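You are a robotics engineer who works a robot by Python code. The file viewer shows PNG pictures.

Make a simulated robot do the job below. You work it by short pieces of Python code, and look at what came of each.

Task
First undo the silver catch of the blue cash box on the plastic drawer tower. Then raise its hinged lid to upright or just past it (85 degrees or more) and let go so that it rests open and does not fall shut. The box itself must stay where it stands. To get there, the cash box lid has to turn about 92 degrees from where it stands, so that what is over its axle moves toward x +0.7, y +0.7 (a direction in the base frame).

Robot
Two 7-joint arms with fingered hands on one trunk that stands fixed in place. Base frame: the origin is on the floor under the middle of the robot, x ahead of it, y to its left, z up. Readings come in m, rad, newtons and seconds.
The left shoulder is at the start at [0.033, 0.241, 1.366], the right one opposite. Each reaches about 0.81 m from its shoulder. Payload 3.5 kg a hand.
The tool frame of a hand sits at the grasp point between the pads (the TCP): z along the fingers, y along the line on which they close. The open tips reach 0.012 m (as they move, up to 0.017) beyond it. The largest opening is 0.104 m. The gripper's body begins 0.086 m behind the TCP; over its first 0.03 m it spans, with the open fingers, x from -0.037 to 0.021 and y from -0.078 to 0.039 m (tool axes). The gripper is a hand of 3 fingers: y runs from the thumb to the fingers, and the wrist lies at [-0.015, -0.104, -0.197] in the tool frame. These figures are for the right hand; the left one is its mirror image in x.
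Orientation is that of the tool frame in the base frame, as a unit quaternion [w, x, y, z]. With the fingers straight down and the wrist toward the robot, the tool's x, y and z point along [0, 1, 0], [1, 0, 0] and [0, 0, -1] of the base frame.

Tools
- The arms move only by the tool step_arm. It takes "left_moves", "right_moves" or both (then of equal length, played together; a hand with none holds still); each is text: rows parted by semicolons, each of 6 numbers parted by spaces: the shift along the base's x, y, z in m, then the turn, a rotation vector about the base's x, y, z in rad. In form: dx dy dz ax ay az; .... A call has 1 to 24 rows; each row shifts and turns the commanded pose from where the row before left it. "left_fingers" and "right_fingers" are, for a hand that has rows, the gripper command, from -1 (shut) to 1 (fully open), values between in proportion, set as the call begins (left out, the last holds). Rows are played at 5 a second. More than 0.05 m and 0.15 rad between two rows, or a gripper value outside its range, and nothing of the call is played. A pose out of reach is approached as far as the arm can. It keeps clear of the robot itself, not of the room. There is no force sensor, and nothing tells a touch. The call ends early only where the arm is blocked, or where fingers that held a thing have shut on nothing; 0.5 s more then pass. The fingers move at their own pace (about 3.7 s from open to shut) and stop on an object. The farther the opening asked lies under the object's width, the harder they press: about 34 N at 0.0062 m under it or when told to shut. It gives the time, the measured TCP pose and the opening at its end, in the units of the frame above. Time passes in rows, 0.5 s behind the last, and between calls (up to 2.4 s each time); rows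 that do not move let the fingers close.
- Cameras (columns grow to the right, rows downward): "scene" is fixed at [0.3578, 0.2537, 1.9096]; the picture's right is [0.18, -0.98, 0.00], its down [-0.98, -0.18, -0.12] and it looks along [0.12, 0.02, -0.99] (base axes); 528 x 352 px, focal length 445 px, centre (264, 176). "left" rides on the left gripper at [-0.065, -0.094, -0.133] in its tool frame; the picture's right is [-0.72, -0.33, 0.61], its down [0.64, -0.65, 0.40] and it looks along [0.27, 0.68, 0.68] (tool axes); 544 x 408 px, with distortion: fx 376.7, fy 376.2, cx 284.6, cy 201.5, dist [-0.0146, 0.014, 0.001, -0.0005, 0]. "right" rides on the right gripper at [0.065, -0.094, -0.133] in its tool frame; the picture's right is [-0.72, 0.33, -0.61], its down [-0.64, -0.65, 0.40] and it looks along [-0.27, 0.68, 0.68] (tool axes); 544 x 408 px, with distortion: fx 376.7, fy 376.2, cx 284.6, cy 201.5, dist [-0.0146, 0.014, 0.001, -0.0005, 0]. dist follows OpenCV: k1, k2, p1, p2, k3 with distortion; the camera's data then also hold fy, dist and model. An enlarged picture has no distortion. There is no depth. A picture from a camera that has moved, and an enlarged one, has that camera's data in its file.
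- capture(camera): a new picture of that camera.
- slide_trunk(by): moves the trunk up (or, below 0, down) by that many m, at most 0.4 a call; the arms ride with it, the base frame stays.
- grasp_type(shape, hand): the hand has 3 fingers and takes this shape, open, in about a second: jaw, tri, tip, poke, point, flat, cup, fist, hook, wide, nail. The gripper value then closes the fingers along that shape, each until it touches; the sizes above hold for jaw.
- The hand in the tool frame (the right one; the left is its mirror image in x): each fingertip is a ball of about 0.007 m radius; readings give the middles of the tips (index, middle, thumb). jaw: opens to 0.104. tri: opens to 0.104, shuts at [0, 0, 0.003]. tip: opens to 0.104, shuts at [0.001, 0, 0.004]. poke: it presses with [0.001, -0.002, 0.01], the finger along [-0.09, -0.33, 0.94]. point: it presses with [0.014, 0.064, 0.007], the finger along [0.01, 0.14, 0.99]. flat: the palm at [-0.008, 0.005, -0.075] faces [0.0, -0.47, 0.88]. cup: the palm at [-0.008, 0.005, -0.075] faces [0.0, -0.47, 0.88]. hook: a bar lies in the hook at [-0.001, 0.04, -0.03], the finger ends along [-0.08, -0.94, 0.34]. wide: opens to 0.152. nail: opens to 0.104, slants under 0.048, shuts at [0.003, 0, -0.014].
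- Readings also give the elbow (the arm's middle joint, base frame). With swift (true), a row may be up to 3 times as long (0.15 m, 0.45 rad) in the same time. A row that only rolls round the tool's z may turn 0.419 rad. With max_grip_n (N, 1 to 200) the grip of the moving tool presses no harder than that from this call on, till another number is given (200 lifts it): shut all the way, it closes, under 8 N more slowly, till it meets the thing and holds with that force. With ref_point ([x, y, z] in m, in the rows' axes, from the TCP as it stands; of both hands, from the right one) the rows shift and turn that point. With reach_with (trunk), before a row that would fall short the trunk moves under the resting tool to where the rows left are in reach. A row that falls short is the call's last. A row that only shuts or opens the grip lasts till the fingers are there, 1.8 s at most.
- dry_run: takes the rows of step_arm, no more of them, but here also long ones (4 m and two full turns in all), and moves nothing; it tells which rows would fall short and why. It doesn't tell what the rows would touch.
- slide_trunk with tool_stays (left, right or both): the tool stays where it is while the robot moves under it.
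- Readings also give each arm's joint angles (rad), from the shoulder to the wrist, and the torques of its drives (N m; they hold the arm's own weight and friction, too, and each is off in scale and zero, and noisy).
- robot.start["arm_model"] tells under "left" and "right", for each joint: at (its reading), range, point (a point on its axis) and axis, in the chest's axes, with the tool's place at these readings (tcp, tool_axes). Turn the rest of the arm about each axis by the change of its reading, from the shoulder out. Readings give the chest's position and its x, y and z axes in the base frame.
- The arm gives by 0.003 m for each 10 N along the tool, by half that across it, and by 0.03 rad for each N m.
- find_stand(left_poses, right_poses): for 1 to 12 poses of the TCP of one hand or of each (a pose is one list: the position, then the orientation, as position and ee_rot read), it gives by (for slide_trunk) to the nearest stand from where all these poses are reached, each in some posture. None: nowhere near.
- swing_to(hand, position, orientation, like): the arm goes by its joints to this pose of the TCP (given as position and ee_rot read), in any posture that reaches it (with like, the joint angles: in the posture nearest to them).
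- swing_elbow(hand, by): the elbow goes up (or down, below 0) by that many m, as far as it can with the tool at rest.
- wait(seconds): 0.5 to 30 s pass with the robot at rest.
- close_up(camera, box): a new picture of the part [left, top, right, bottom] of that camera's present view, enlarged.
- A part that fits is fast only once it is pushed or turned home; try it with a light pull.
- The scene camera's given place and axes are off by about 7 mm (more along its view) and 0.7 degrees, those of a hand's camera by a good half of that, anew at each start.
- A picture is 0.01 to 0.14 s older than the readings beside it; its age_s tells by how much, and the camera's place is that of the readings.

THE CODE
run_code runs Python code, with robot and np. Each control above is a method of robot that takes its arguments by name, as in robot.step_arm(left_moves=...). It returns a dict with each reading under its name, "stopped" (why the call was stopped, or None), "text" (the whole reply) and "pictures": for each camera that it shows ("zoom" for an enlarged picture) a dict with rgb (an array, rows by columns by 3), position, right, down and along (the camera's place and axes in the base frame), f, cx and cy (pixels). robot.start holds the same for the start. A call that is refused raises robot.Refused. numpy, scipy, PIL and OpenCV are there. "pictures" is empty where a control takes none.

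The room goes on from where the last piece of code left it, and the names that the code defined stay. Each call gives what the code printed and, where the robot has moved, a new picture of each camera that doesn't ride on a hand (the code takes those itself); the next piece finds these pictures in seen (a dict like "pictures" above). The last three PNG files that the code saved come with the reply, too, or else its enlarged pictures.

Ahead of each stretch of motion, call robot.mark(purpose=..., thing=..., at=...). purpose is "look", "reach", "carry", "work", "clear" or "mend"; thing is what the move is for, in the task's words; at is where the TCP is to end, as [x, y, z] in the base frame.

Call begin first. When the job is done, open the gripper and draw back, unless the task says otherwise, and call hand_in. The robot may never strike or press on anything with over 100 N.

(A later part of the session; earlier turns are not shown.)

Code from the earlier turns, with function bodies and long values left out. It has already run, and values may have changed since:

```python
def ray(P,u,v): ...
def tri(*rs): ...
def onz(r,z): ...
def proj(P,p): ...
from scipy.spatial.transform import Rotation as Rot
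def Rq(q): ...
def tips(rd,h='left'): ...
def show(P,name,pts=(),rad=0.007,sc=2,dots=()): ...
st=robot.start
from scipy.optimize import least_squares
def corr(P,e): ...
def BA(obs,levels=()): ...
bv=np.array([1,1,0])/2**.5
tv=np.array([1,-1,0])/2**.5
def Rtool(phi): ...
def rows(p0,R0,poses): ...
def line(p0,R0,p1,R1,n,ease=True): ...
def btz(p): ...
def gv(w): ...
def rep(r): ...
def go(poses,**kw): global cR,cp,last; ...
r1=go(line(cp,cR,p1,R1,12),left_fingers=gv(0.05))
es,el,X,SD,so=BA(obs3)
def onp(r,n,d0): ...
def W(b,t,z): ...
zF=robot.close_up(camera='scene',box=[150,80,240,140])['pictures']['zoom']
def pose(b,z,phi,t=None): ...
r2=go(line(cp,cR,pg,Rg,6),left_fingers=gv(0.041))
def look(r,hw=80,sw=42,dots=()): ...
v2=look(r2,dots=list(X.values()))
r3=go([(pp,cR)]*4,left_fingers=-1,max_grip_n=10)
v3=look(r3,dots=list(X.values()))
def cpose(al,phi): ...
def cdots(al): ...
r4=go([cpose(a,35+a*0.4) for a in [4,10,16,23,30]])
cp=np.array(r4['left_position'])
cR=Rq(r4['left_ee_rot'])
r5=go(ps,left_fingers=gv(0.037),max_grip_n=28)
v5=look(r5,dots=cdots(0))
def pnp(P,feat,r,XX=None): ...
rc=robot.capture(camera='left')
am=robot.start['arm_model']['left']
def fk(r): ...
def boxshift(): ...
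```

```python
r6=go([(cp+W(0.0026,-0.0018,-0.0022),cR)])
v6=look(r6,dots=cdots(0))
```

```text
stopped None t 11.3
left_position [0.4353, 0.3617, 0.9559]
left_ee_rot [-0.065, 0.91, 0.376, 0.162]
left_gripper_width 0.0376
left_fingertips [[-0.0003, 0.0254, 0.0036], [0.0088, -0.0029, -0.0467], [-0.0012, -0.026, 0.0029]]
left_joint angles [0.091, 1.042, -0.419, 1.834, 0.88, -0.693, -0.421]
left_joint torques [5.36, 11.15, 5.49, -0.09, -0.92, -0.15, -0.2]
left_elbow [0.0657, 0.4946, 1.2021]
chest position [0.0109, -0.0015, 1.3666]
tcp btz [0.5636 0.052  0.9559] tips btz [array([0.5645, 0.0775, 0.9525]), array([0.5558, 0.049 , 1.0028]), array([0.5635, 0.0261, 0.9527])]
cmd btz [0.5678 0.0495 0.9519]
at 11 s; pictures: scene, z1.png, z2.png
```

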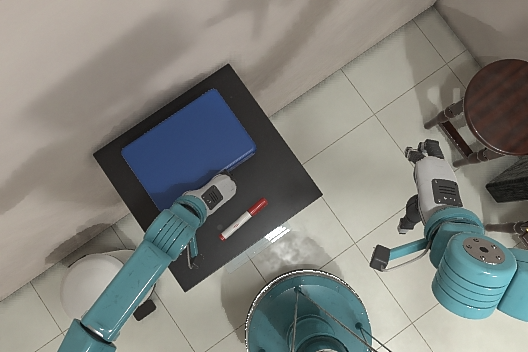

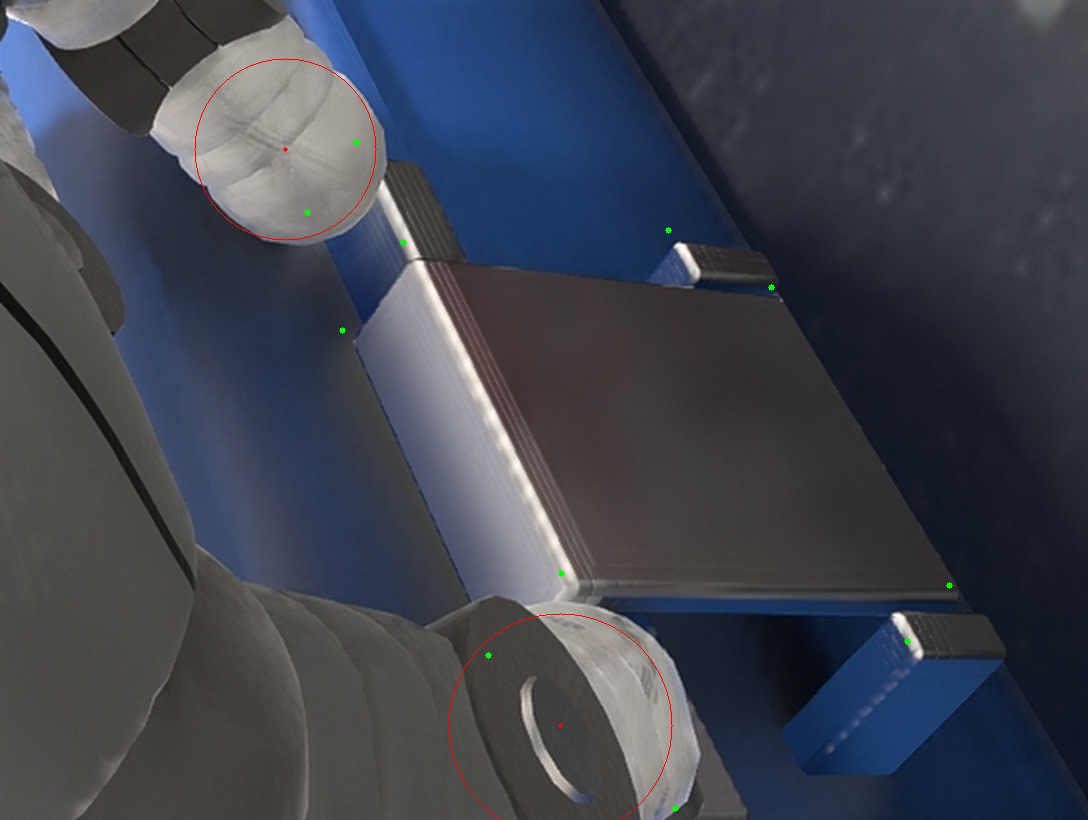

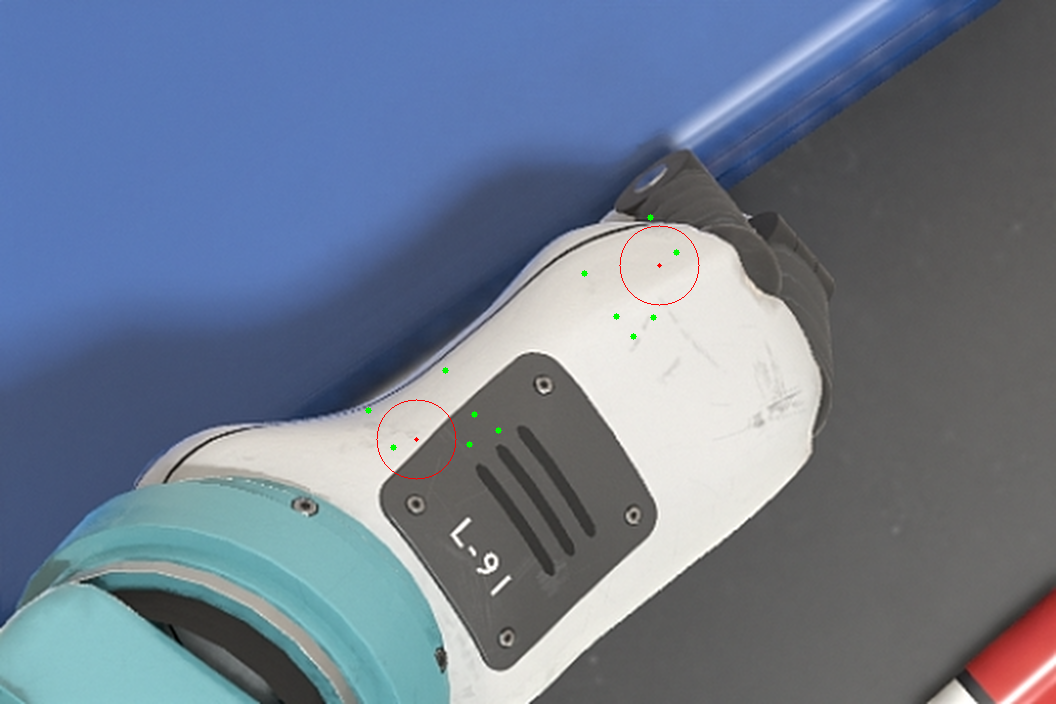

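```python
r7=go([(cp,cR)]*3,left_fingers=gv(0.022))
v7=look(r7,dots=cdots(0))
def force(r):
    P,A,tcp=fk(r)
    J=np.array([np.cross(A[i],tcp-P[i]) for i in range(7)])
    com=P[5]+0.35*(tcp-P[5]);g=np.array([np.cross(A[i],com-P[i])[2]*9.81 for i in range(7)])
    g2=np.array([np.cross(A[i],(P[3]+P[5])/2-P[i])[2]*9.81*(i<4) for i in range(7)])
    g3=np.array([np.cross(A[i],(P[3]+P[1])/2-P[i])[2]*9.81*(i<2) for i in range(7)])
    return J,np.array([g,g2,g3]).T,np.array(r['left_joint torques'])
free=[st,r1,r4]
sig=np.array([.6,.6,.3,.4,.08,.08,.05])
def calib():
    global mm
    A=np.vstack([np.c_[force(r)[1],np.eye(7)]/sig[:,None] for r in free]+[np.c_[np.zeros((7,3)),np.diag(1/(3*sig))]])
    y=np.concatenate([force(r)[2]/sig for r in free]+[np.zeros(7)])
    mm=np.linalg.lstsq(A,y,rcond=None)[0]
calib();print(mm)
def F(r):
    J,G,t=force(r);return btz(np.linalg.lstsq(J/sig[:,None],(t-G@mm[:3]-mm[3:])/sig,rcond=None)[0]).round(1)
for r in (r1,r2,r3,r4,r5,r6,r7):print(F(r))
```

```text
stopped None t 12.8
left_position [0.435, 0.3654, 0.9559]
left_ee_rot [-0.067, 0.91, 0.376, 0.162]
left_gripper_width 0.0258
left_fingertips [[-0.0009, 0.0166, 0.0032], [0.009, -0.0029, -0.05], [-0.0009, -0.0176, 0.002]]
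left_joint angles [0.093, 1.042, -0.417, 1.833, 0.876, -0.696, -0.417]
left_joint torques [5.06, 8.89, 4.16, 1.08, -0.47, -0.03, -0.08]
left_elbow [0.0657, 0.4946, 1.2021]
chest position [0.0108, -0.0011, 1.3666]
tcp btz [0.566  0.0492 0.9559] tips btz [array([0.5662, 0.0658, 0.9526]), array([0.5572, 0.0463, 1.0059]), array([0.5658, 0.0316, 0.9537])]
cmd btz [0.5678 0.0495 0.9519]
[ 0.5406  2.7991  2.5779  0.2707 -0.547   0.4655  0.132  -0.0972  0.4284
  0.0075]
[ 0.8  1.4 -1.3]
[-0.   0.5 -0.5]
[ 0.  -3.1  0.2]
[-0.3 -0.5 -0.1]
[-0.5 -0.5 -1.3]
[ 4.6 -2.8 -4.7]
[ 2.7  0.  -7. ]
at 13 s; pictures: scene, z1.png, z2.png
```

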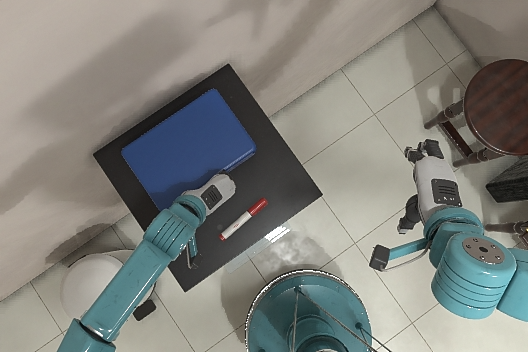

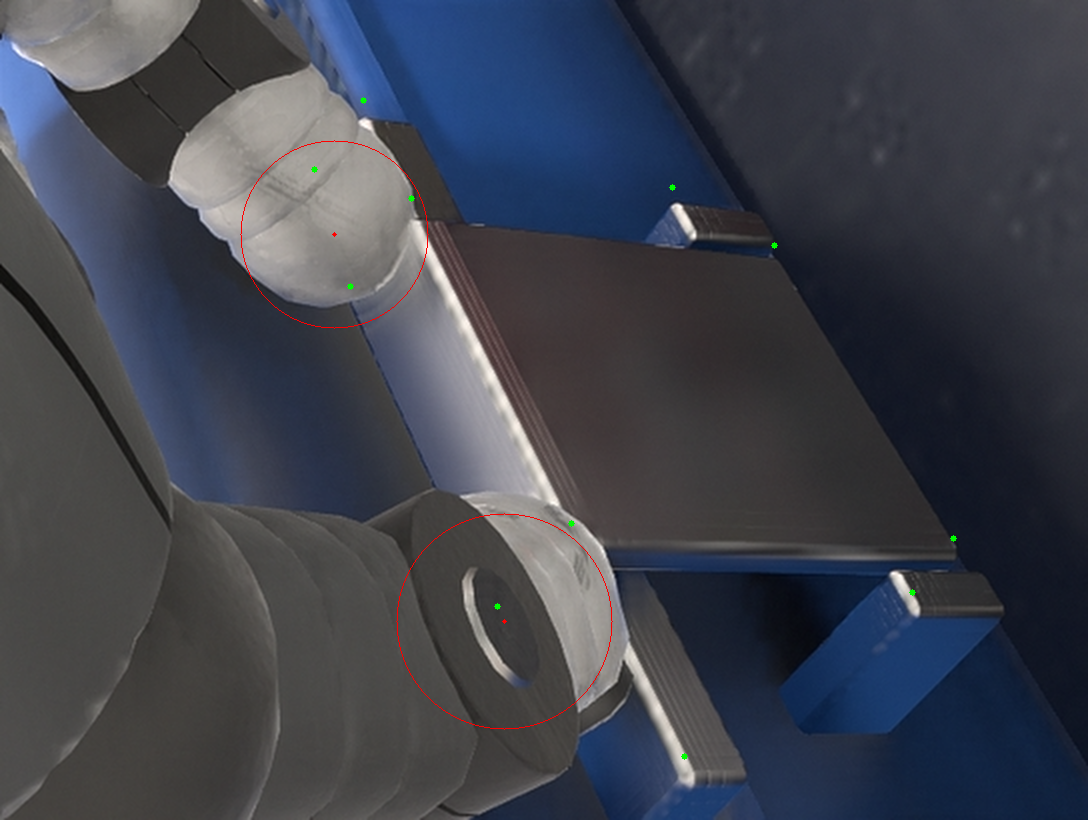

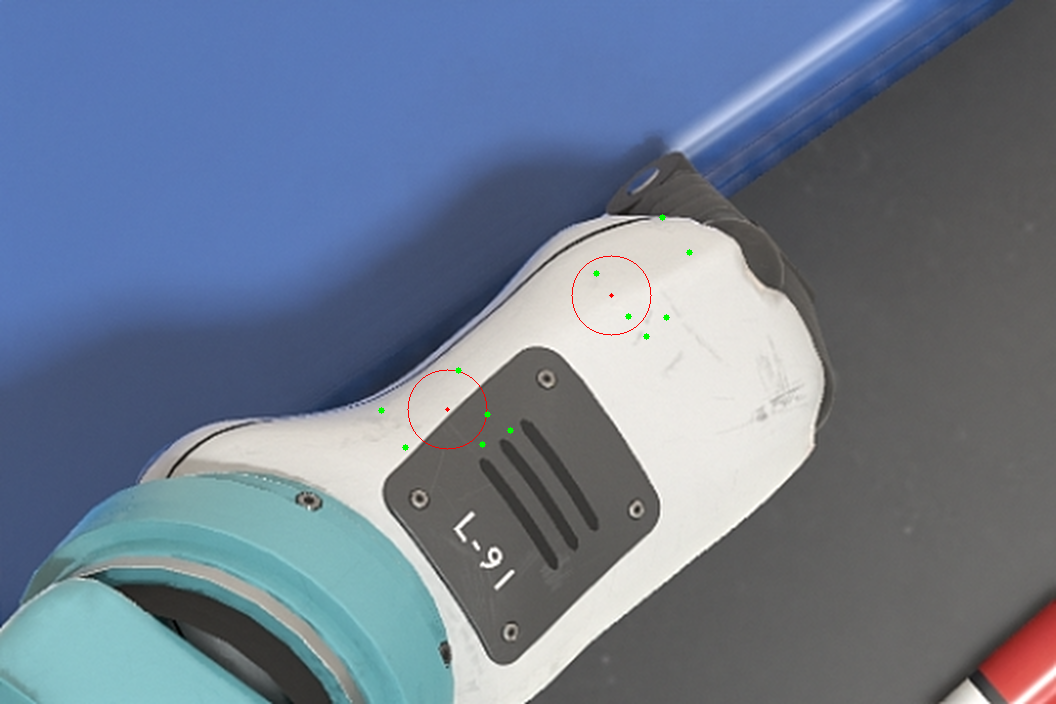

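```python
pn=np.array([0.565,0.9132])
def cpose2(al,phi,db=0.0,dz=0.0350):
    a=np.radians(al)
    return pose(pn[0]+db*np.cos(a)-dz*np.sin(a),pn[1]+db*np.sin(a)+dz*np.cos(a),phi,0.0495)
robot.mark(purpose='work',thing='silver catch of the cash box',at=[float(v) for v in cpose2(70,62)[0]])
r8=go([cpose2(2,22,0.002),cpose2(6,26,0.0005),cpose2(11,31),cpose2(16,36)])
print(F(r8))
v8=look(r8,dots=cdots(16))
```

```text
stopped None t 14.0
left_position [0.4263, 0.3537, 0.9542]
left_ee_rot [-0.116, 0.878, 0.364, 0.288]
left_gripper_width 0.0206
left_fingertips [[-0.0014, 0.0134, 0.002], [0.008, -0.0029, -0.0571], [0.0013, -0.0147, 0.0016]]
left_joint angles [-0.124, 0.901, -0.304, 1.986, 0.295, -0.688, -0.246]
left_joint torques [1.58, 6.37, 1.62, 0.84, 0.27, -0.5, 0.15]
left_elbow [0.0311, 0.471, 1.167]
chest position [0.0108, -0.0011, 1.3666]
tcp btz [0.5515 0.0513 0.9542] tips btz [array([0.5516, 0.0648, 0.9518]), array([0.5243, 0.0481, 1.005 ]), array([0.5536, 0.0366, 0.9536])]
cmd btz [0.5533 0.0495 0.9497]
[  1.8   1.  -11.4]
at 14 s; pictures: scene, z1.png, z2.png
```

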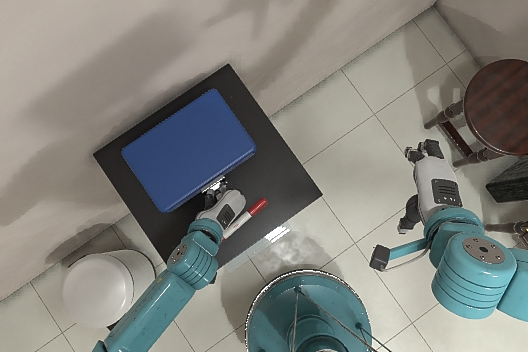

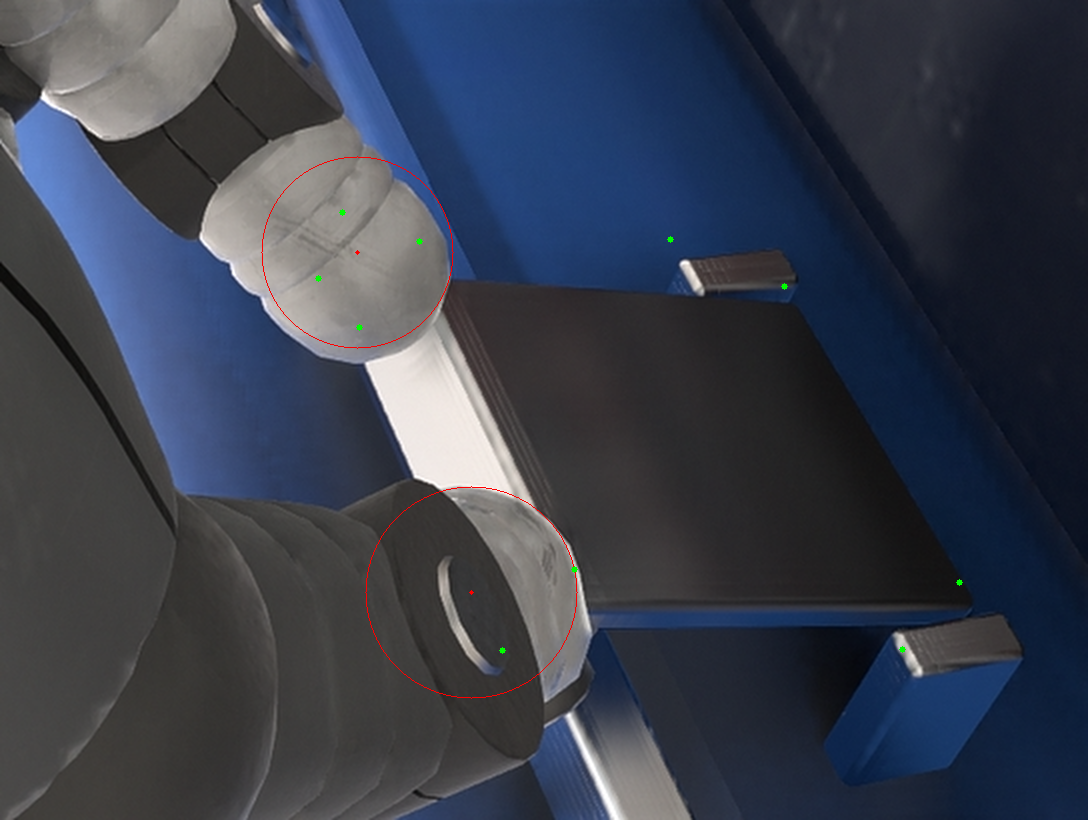

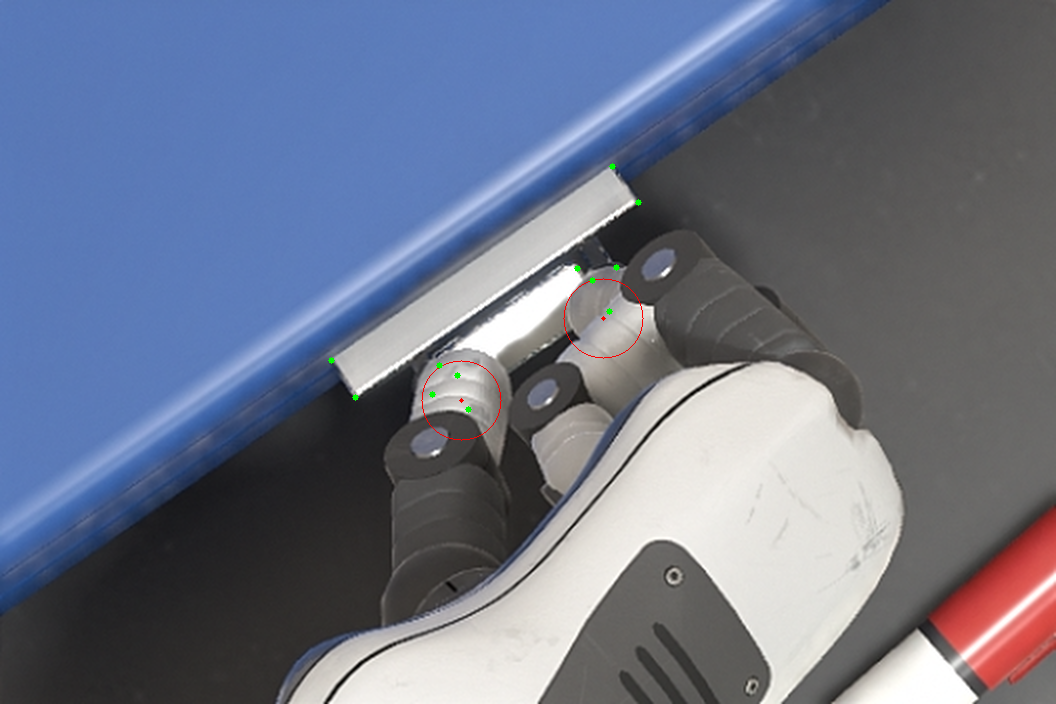

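```python
r9=go([cpose2(23,40,0.0003,0.0358),cpose2(31,44,0.0008,0.0364),cpose2(39,48,0.0013,0.0368),cpose2(47,52,0.0018,0.0370)])
print(F(r9))
v9=look(r9,dots=cdots(47))
```

```text
stopped None t 15.3
left_position [0.4125, 0.341, 0.9448]
left_ee_rot [-0.169, 0.831, 0.344, 0.403]
left_gripper_width 0.0205
left_fingertips [[-0.0011, 0.0151, 0.0036], [0.0089, -0.0038, -0.052], [0.0021, -0.0148, 0.0025]]
left_joint angles [-0.284, 0.651, -0.241, 2.009, -0.229, -0.623, -0.253]
left_joint torques [2.24, 5.71, 4.26, 2.89, -0.4, -0.16, -0.02]
left_elbow [-0.0164, 0.4183, 1.1261]
chest position [0.0111, -0.0011, 1.3665]
tcp btz [0.5328 0.0506 0.9448] tips btz [array([0.535 , 0.0656, 0.9417]), array([0.4974, 0.0469, 0.9839]), array([0.536 , 0.0358, 0.945 ])]
cmd btz [0.5364 0.0495 0.9419]
[ 3.1 -1.6 -3.3]
at 15 s; pictures: scene, z1.png, z2.png
```

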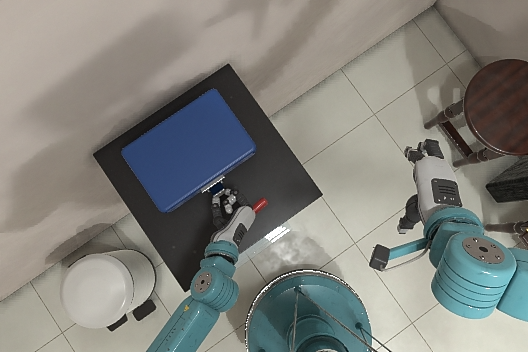

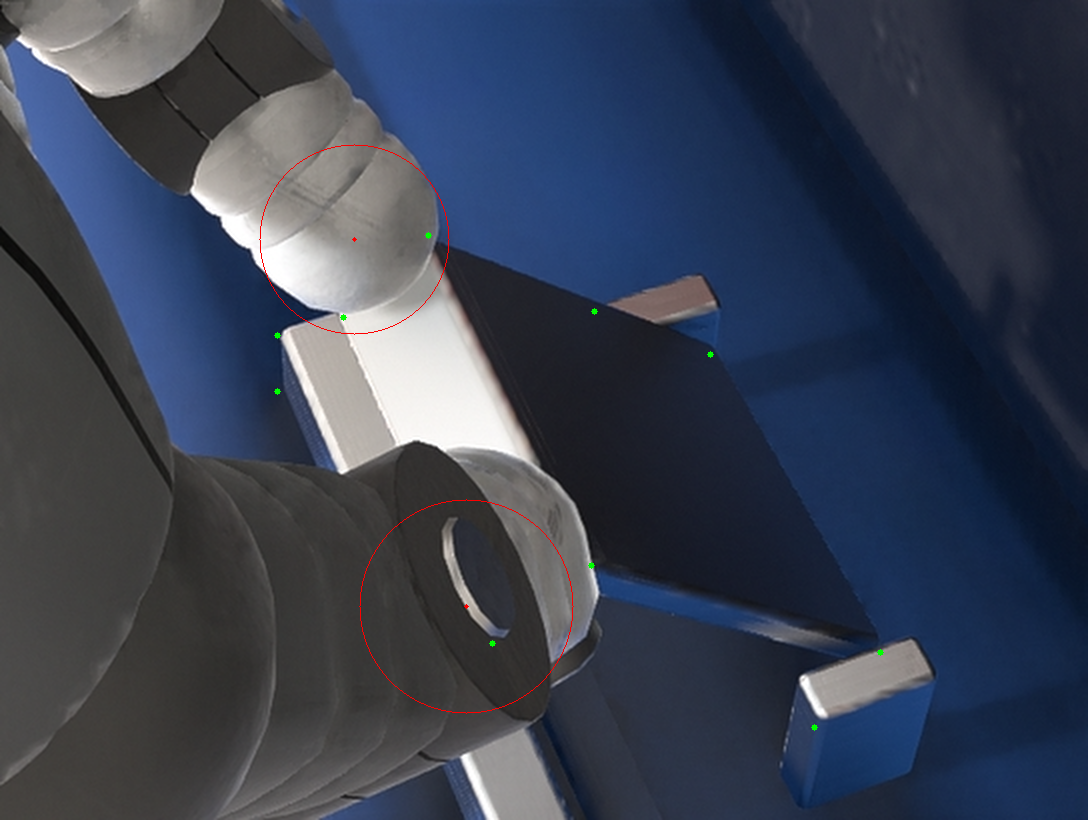

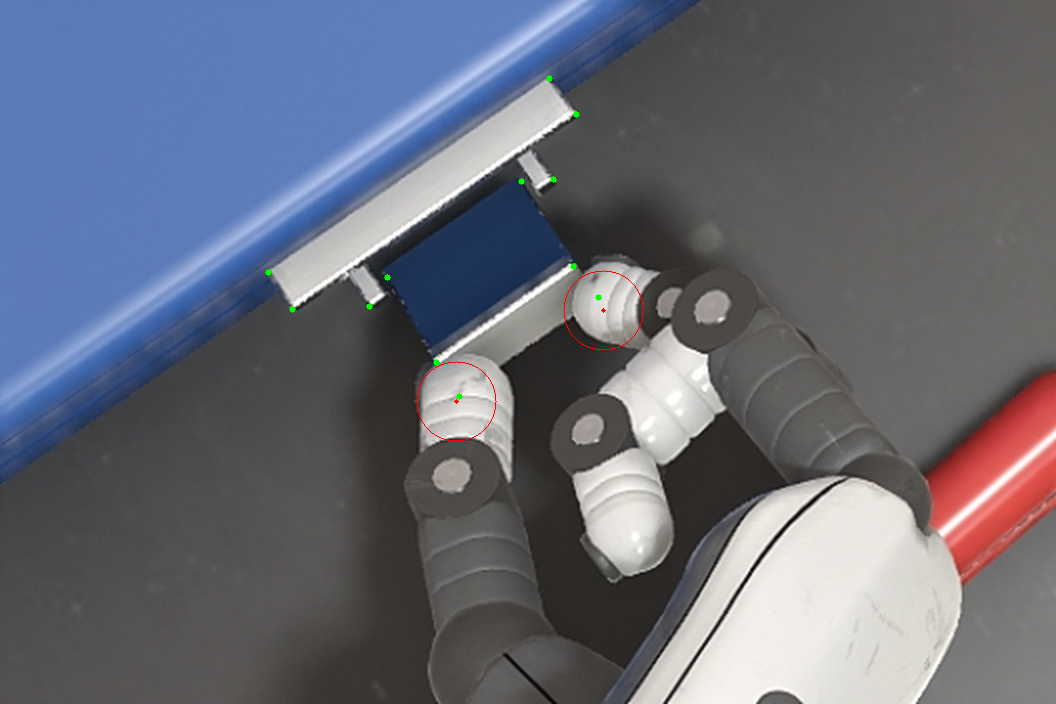

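```python
robot.mark(purpose='work',thing='silver catch of the cash box',at=[float(v) for v in cpose2(80,62,0.0035,0.037)[0]])
r10=go([cpose2(55,55,0.0022,0.037),cpose2(64,58,0.0027,0.037),cpose2(73,60.5,0.0032,0.037),cpose2(80,62,0.0035,0.037)])
print(F(r10))
v10=look(r10,dots=cdots(80))
```

```text
stopped None t 16.6
left_position [0.4054, 0.3318, 0.9252]
left_ee_rot [-0.196, 0.793, 0.328, 0.474]
left_gripper_width 0.0221
left_fingertips [[-0.0001, 0.016, 0.0029], [0.0082, -0.0043, -0.0505], [-0.0007, -0.0161, 0.0022]]
left_joint angles [-0.363, 0.414, -0.169, 1.904, -0.606, -0.424, -0.248]
left_joint torques [2.83, 3.98, 3.67, 4.48, -0.47, 0.07, -0.07]
left_elbow [-0.0489, 0.3568, 1.1011]
chest position [0.0121, 0.0004, 1.3662]
tcp btz [0.5213 0.052  0.9252] tips btz [array([0.5238, 0.068 , 0.9237]), array([0.4807, 0.0477, 0.9563]), array([0.5229, 0.0359, 0.9235])]
cmd btz [0.5261 0.0495 0.9247]
[ 3.9 -0.5 -1.7]
at 17 s; pictures: scene, z1.png, z2.png
```

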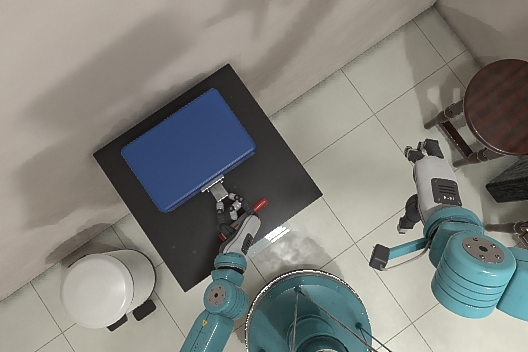

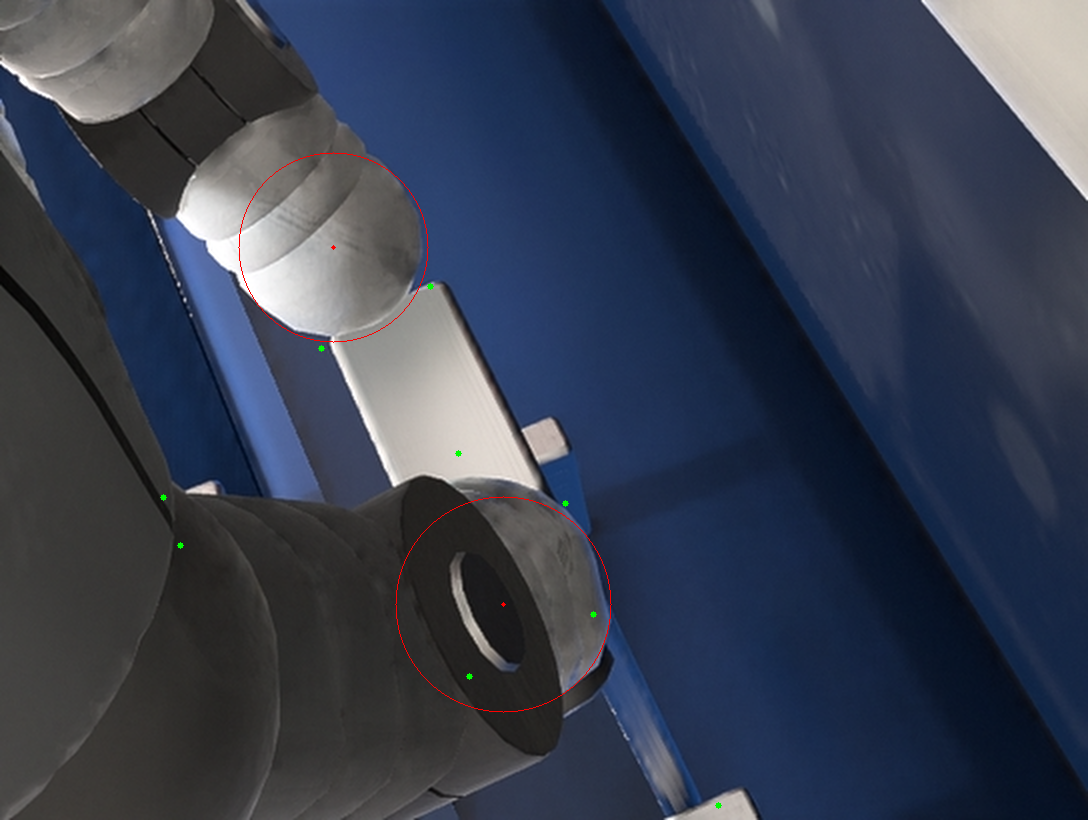

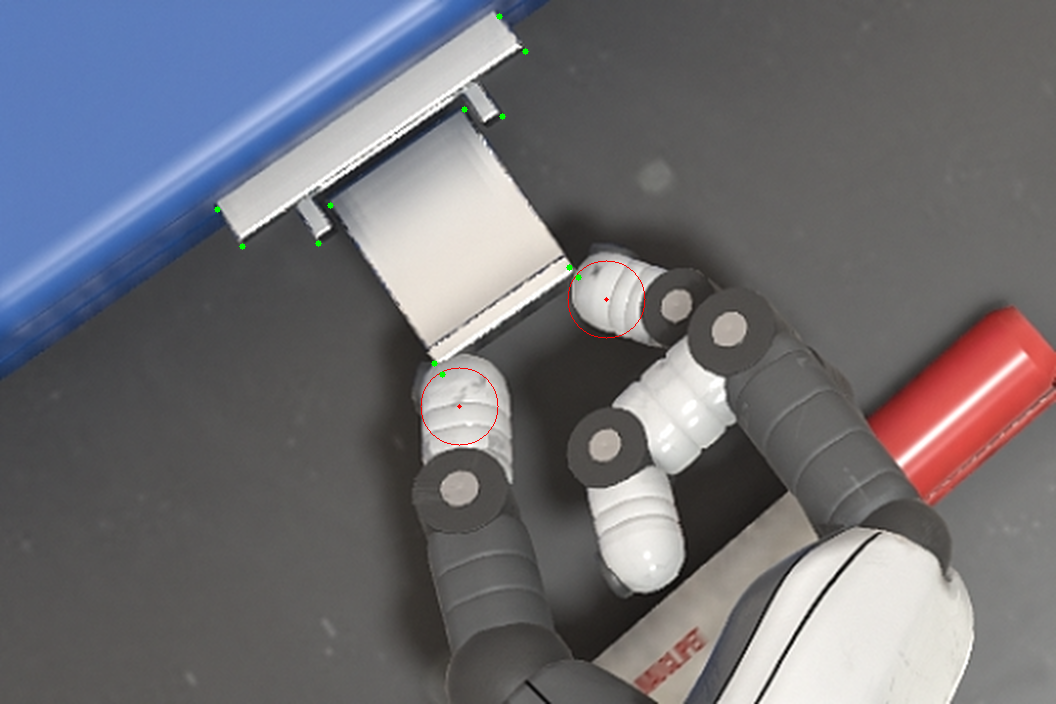

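```python
path=[(0.524,0.9232,62),(0.5205,0.9240,62),(0.5205,0.930,62),(0.526,0.9375,62.5),(0.538,0.939,63),(0.550,0.934,63),(0.559,0.9293,63),(0.5650,0.9275,63)]
ps=[pose(b,z,ph,0.0495) for b,z,ph in path]
robot.mark(purpose='reach',thing='hinged lid of the cash box',at=[float(v) for v in ps[-1][0]])
r11=go(ps,left_fingers=gv(0.035))
print(F(r11))
v11=look(r11,dots=cdots(82))
```

```text
stopped None t 18.6
left_position [0.4317, 0.3598, 0.9302]
left_ee_rot [-0.2, 0.789, 0.327, 0.481]
left_gripper_width 0.0337
left_fingertips [[0.0005, 0.0247, 0.0036], [0.0091, -0.0037, -0.0474], [-0.0002, -0.0258, 0.0028]]
left_joint angles [-0.288, 0.476, -0.159, 1.834, -0.543, -0.398, -0.243]
left_joint torques [3.43, 5.22, 2.87, 4.78, -0.15, 0.64, 0.07]
left_elbow [-0.0265, 0.3752, 1.1026]
chest position [0.0123, 0.0007, 1.3662]
tcp btz [0.5597 0.0508 0.9302] tips btz [array([0.5631, 0.0755, 0.929 ]), array([0.5217, 0.0472, 0.96  ]), array([0.562 , 0.025 , 0.9288])]
cmd btz [0.5619 0.0495 0.9291]
[ 2.5  2.3 -2.6]
at 19 s; pictures: scene, z1.png, z2.png
```

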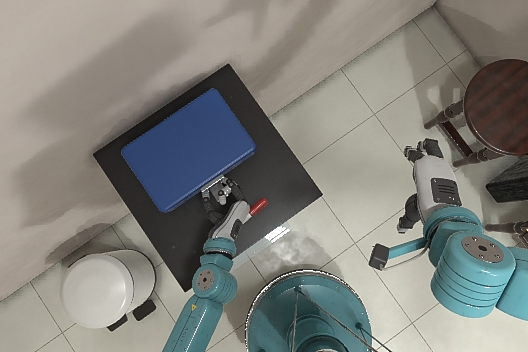

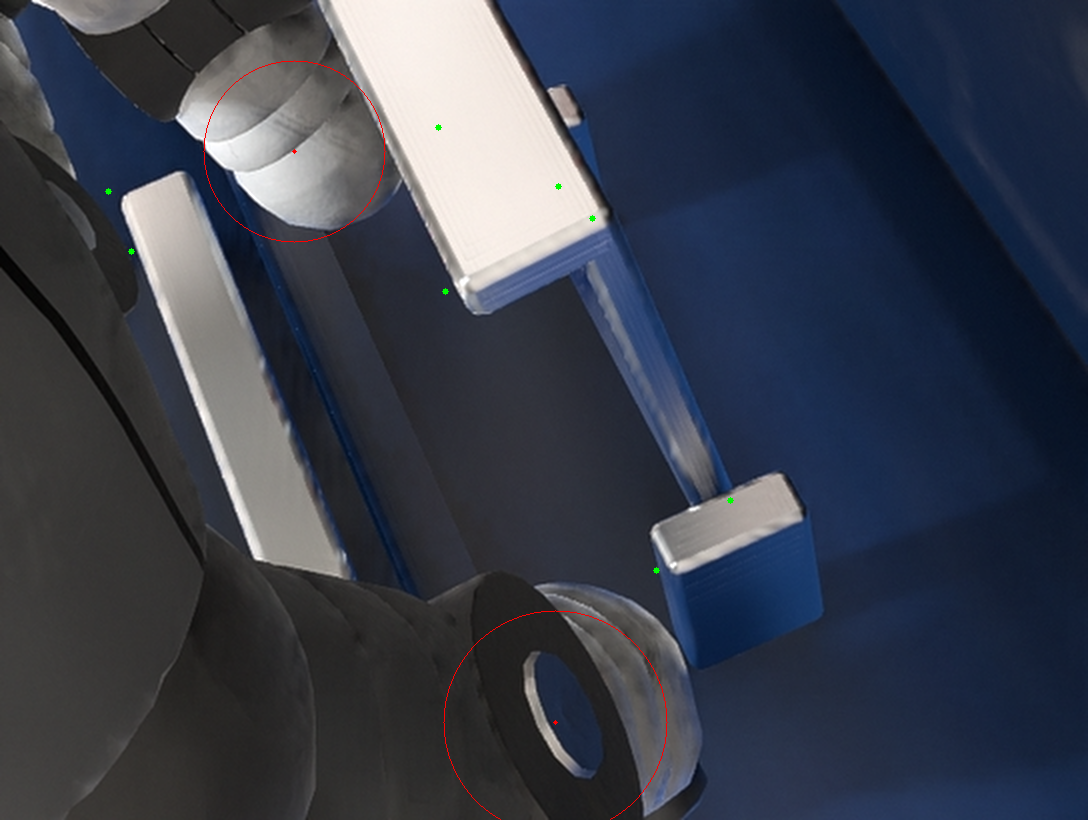

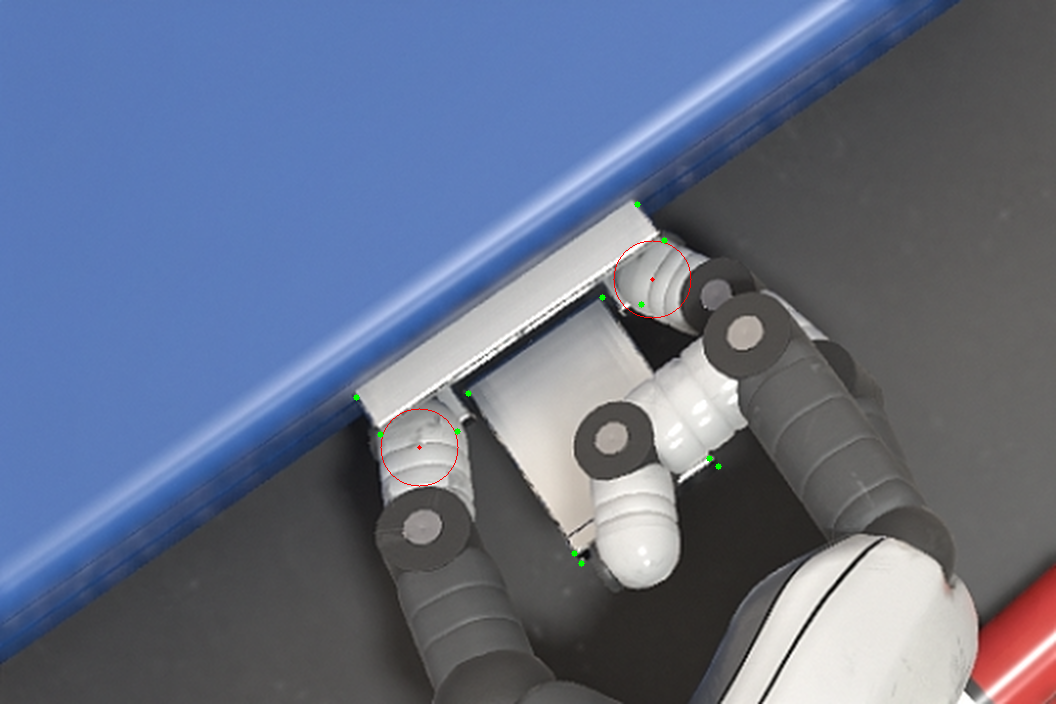

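```python
H=np.array([0.749,0.9355]);E0=np.array([0.567,0.938]);off=np.array([0.0022,-0.001])
def lidpt(p,th):
    a=np.radians(th);d=np.array(p)-H
    return H+np.array([d[0]*np.cos(a)+d[1]*np.sin(a),-d[0]*np.sin(a)+d[1]*np.cos(a)])
def lpose(th,u,phi):
    c=lidpt(E0+np.array([-u,-0.0087]),th)+off
    return pose(c[0],c[1],phi,0.0497)
def ldots(th):
    o=[]
    for b,z in [(0.567,0.938),(0.567,0.944)]:
        q=lidpt((b,z),th);o+=[W(q[0],0.0213,q[1]),W(q[0],0.0813,q[1])]
    return o+[X['bLL']+0.0014*bv,X['bRR']+0.0014*bv]
print(robot.dry_run(left_moves=rows(cp,cR,[lpose(a,0,63-max(0,a-30)*0.2) for a in range(0,95,6)]))['text'])
robot.mark(purpose='work',thing='hinged lid of the cash box',at=[float(v) for v in lpose(92,-0.001,52)[0]])
r12=go([lpose(-0.2,0.0022,63),lpose(0.8,0.0015,63),lpose(3,0.001,63),lpose(6,0.0005,63),lpose(10,0,63),lpose(14,-0.0005,63)])
print(F(r12))
v12=look(r12,dots=ldots(14))
```

```text
every row is in reach
left fingertips at the last pose, as now bent (base frame): [[0.579, 0.473, 1.117], [0.535, 0.469, 1.156], [0.543, 0.508, 1.118]]
stopped None t 20.3
left_position [0.4385, 0.366, 0.9747]
left_ee_rot [-0.199, 0.788, 0.328, 0.481]
left_gripper_width 0.0355
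left_fingertips [[-0.0005, 0.0247, 0.0033], [0.0091, -0.0037, -0.0474], [-0.0002, -0.0258, 0.0028]]
left_joint angles [-0.276, 0.602, -0.178, 1.977, -0.407, -0.541, -0.269]
left_joint torques [5.18, 6.23, 4.18, 5.89, -0.53, 0.79, -0.17]
left_elbow [-0.0145, 0.4075, 1.1175]
chest position [0.0122, 0.0008, 1.3662]
tcp btz [0.5689 0.0513 0.9747] tips btz [array([0.5716, 0.076 , 0.9728]), array([0.5309, 0.0476, 1.0045]), array([0.5712, 0.0255, 0.9732])]
cmd btz [0.5705 0.0497 0.974 ]
[1.2 0.6 1.8]
at 20 s; pictures: scene, z1.png, z2.png
```

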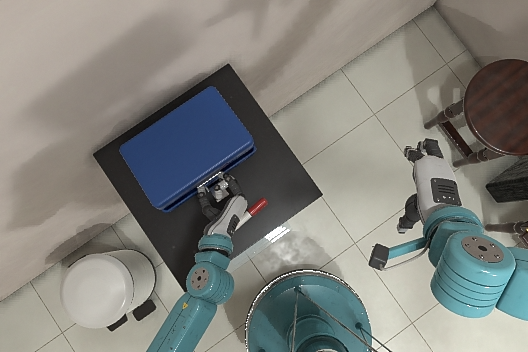

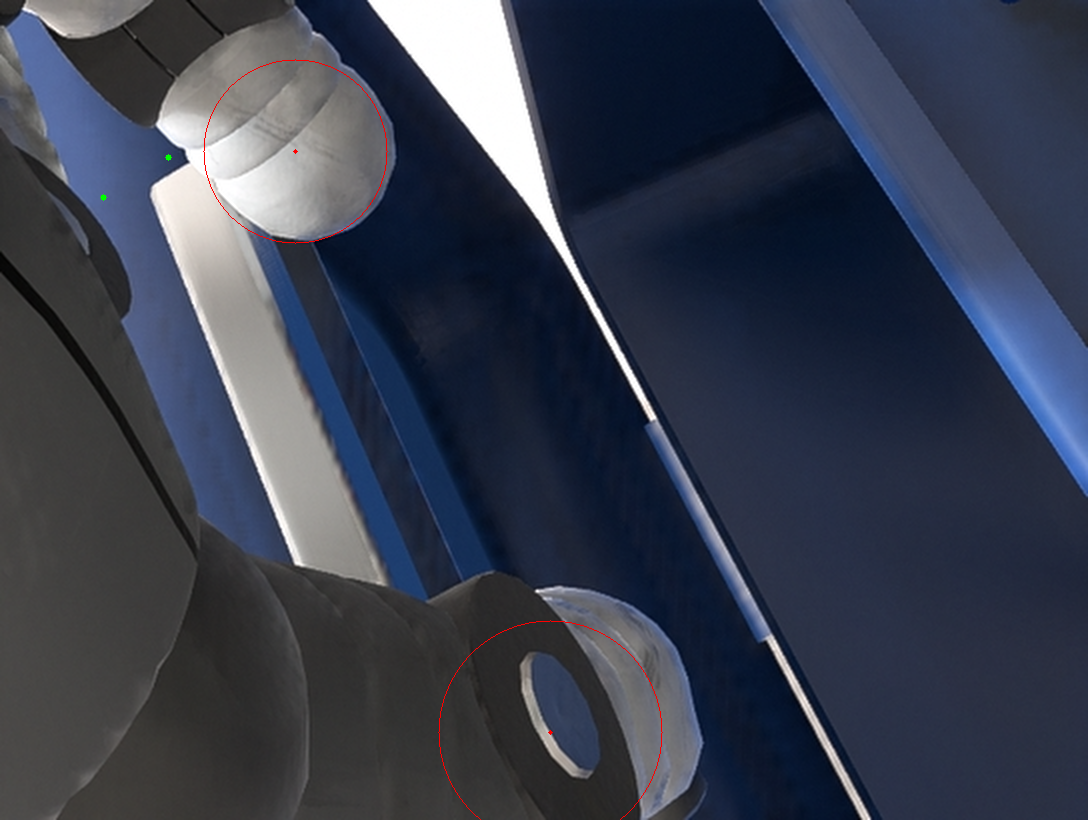

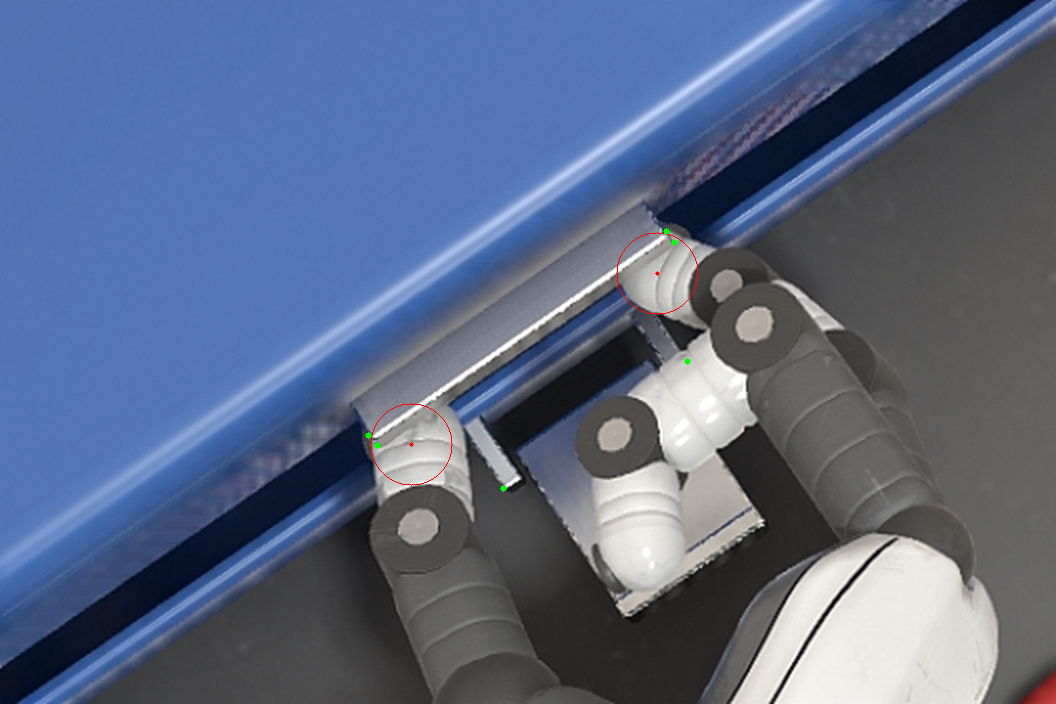

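```python
for b in (0.746,0.750,0.754):
    print([btz(onp(ray(v12[0],u/2,v/2),bv,b)) for u,v in [(650,423),(763,640)]])
print('keeper top front R',btz(onp(ray(v12[0],151/2,189/2),tv,0.0813)),btz(tri(ray(v12[0],151/2,189/2),ray(v12[1],668/2,233/2))[0]),lidpt((0.567,0.944),13.2))
boxshift()
show(v12[2],'z1.png')
```

```text
[array([0.746 , 0.1429, 0.934 ]), array([0.746 , 0.1061, 0.9342])]
[array([0.75  , 0.1452, 0.9335]), array([0.75  , 0.108 , 0.9337])]
[array([0.754 , 0.1475, 0.9329]), array([0.754 , 0.1098, 0.9331])]
keeper top front R [0.5757 0.0813 0.9841] [0.5749 0.0811 0.9841] [0.5737 0.9853]
back edge rows [(np.int64(228), np.int64(204)), (np.int64(161), np.int64(137)), (np.int64(93), np.int64(71))] right edge [(np.int64(128), np.int64(123)), (np.int64(184), np.int64(176)), (np.int64(240), np.int64(229))]
at 20 s; pictures: z1.png
```

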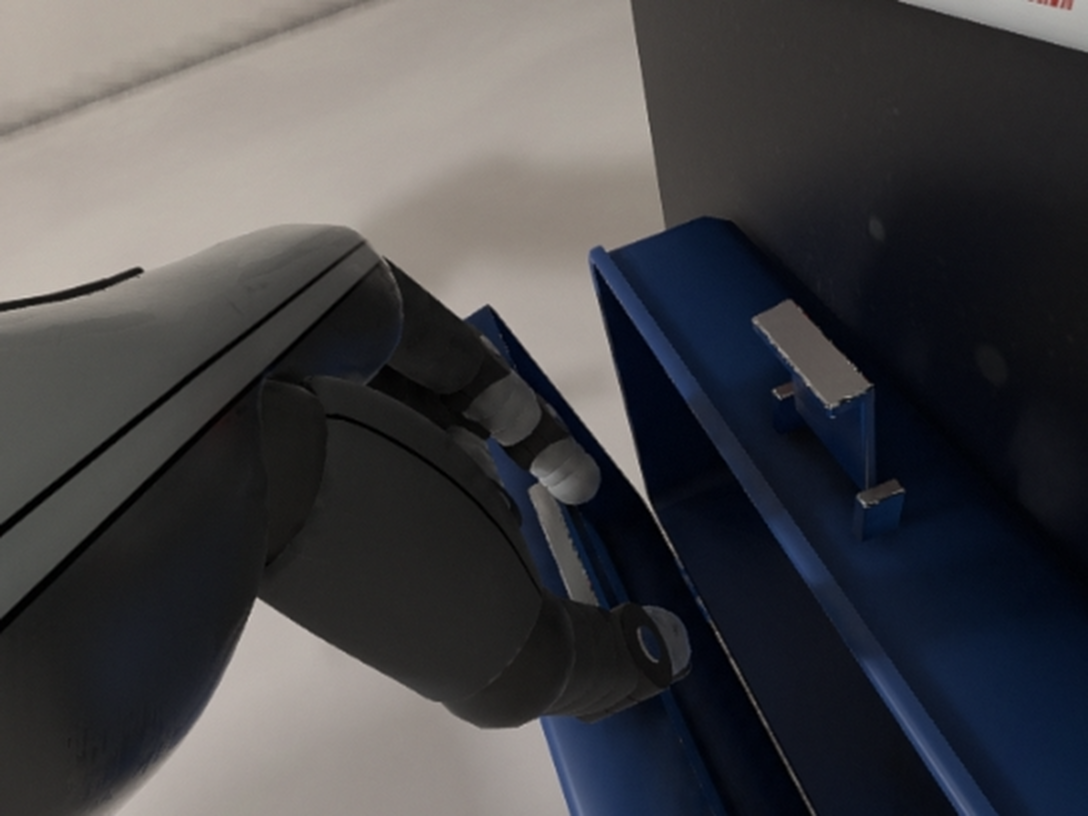

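```python
H=np.array([0.7495,0.934])
r13=go([lpose(18,-0.0015,63),lpose(24,-0.002,62.5),lpose(30,-0.0025,62),lpose(36,-0.003,61),lpose(42,-0.003,60),lpose(48,-0.003,59)])
print(F(r13))
v13=look(r13,dots=ldots(47.3))
```

```text
stopped None t 21.9
left_position [0.4769, 0.4039, 1.067]
left_ee_rot [-0.189, 0.805, 0.334, 0.454]
left_gripper_width 0.0331
left_fingertips [[0.0003, 0.0252, 0.0051], [0.0091, -0.0037, -0.0474], [0.0006, -0.0246, 0.0028]]
left_joint angles [-0.105, 0.932, -0.157, 2.1, 0.058, -0.747, -0.298]
left_joint torques [6.31, 8.68, 5.65, 3.34, -0.55, 0.54, -0.11]
left_elbow [0.0353, 0.4827, 1.1806]
chest position [0.0121, 0.0006, 1.3662]
tcp btz [0.6228 0.0516 1.067 ] tips btz [array([0.6274, 0.0768, 1.0646]), array([0.5869, 0.048 , 1.0993]), array([0.6255, 0.027 , 1.0661])]
cmd btz [0.6251 0.0497 1.0651]
[1.8 0.  0.1]
at 22 s; pictures: scene, z1.png, z2.png
```

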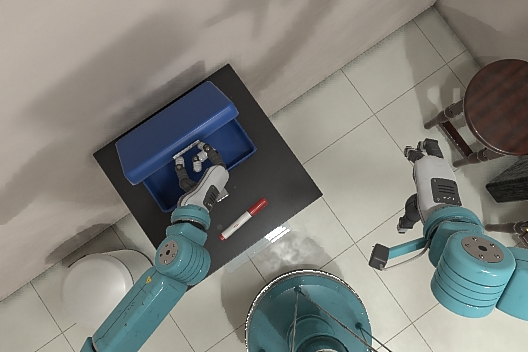

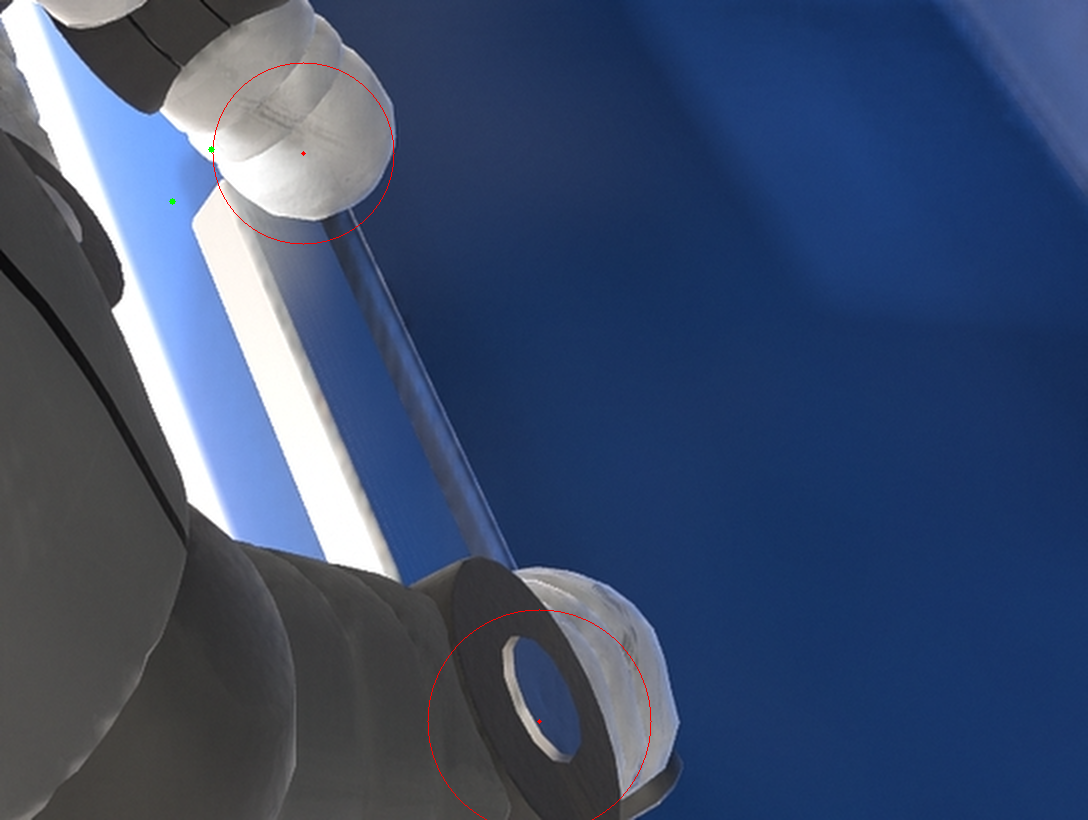

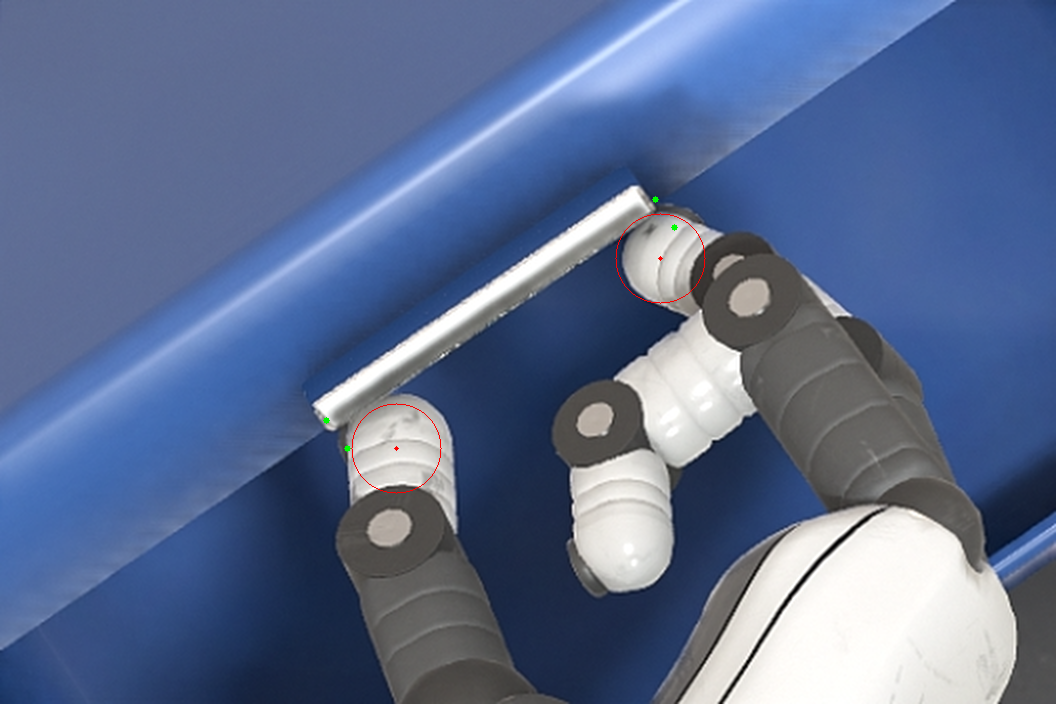

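```python
r14=go([lpose(a,u,ph) for a,u,ph in [(53,-0.0035,58),(59,-0.004,57),(65,-0.0045,56),(71,-0.005,55),(76,-0.005,54.2),(80,-0.005,53.5),(83.5,-0.005,53),(86.5,-0.005,52.5),(89,-0.005,52.2),(91,-0.005,52)]])
print(F(r14))
v14=look(r14,sw=60,dots=ldots(92))
show(v14[2],'z3.png',dots=ldots(92))
```

```text
stopped None t 24.4
left_position [0.5642, 0.4921, 1.1143]
left_ee_rot [-0.17, 0.831, 0.342, 0.405]
left_gripper_width 0.0359
left_fingertips [[0.0003, 0.0239, 0.0037], [0.0091, -0.0037, -0.0474], [0.0006, -0.0246, 0.0028]]
left_joint angles [0.422, 1.121, -0.41, 1.66, 0.737, -0.628, -0.648]
left_joint torques [9.55, 9.79, 6.8, 2.57, -0.2, 0.68, 0.0]
left_elbow [0.111, 0.5075, 1.2423]
chest position [0.0122, 0.0008, 1.3662]
tcp btz [0.7469 0.051  1.1143] tips btz [array([0.75  , 0.0749, 1.1121]), array([0.7151, 0.0474, 1.1506]), array([0.7495, 0.0264, 1.1132])]
cmd btz [0.7473 0.0497 1.1127]
[-1.4 -0.8  1. ]
at 24 s; pictures: scene, z1.png, z2.png, z3.png
```

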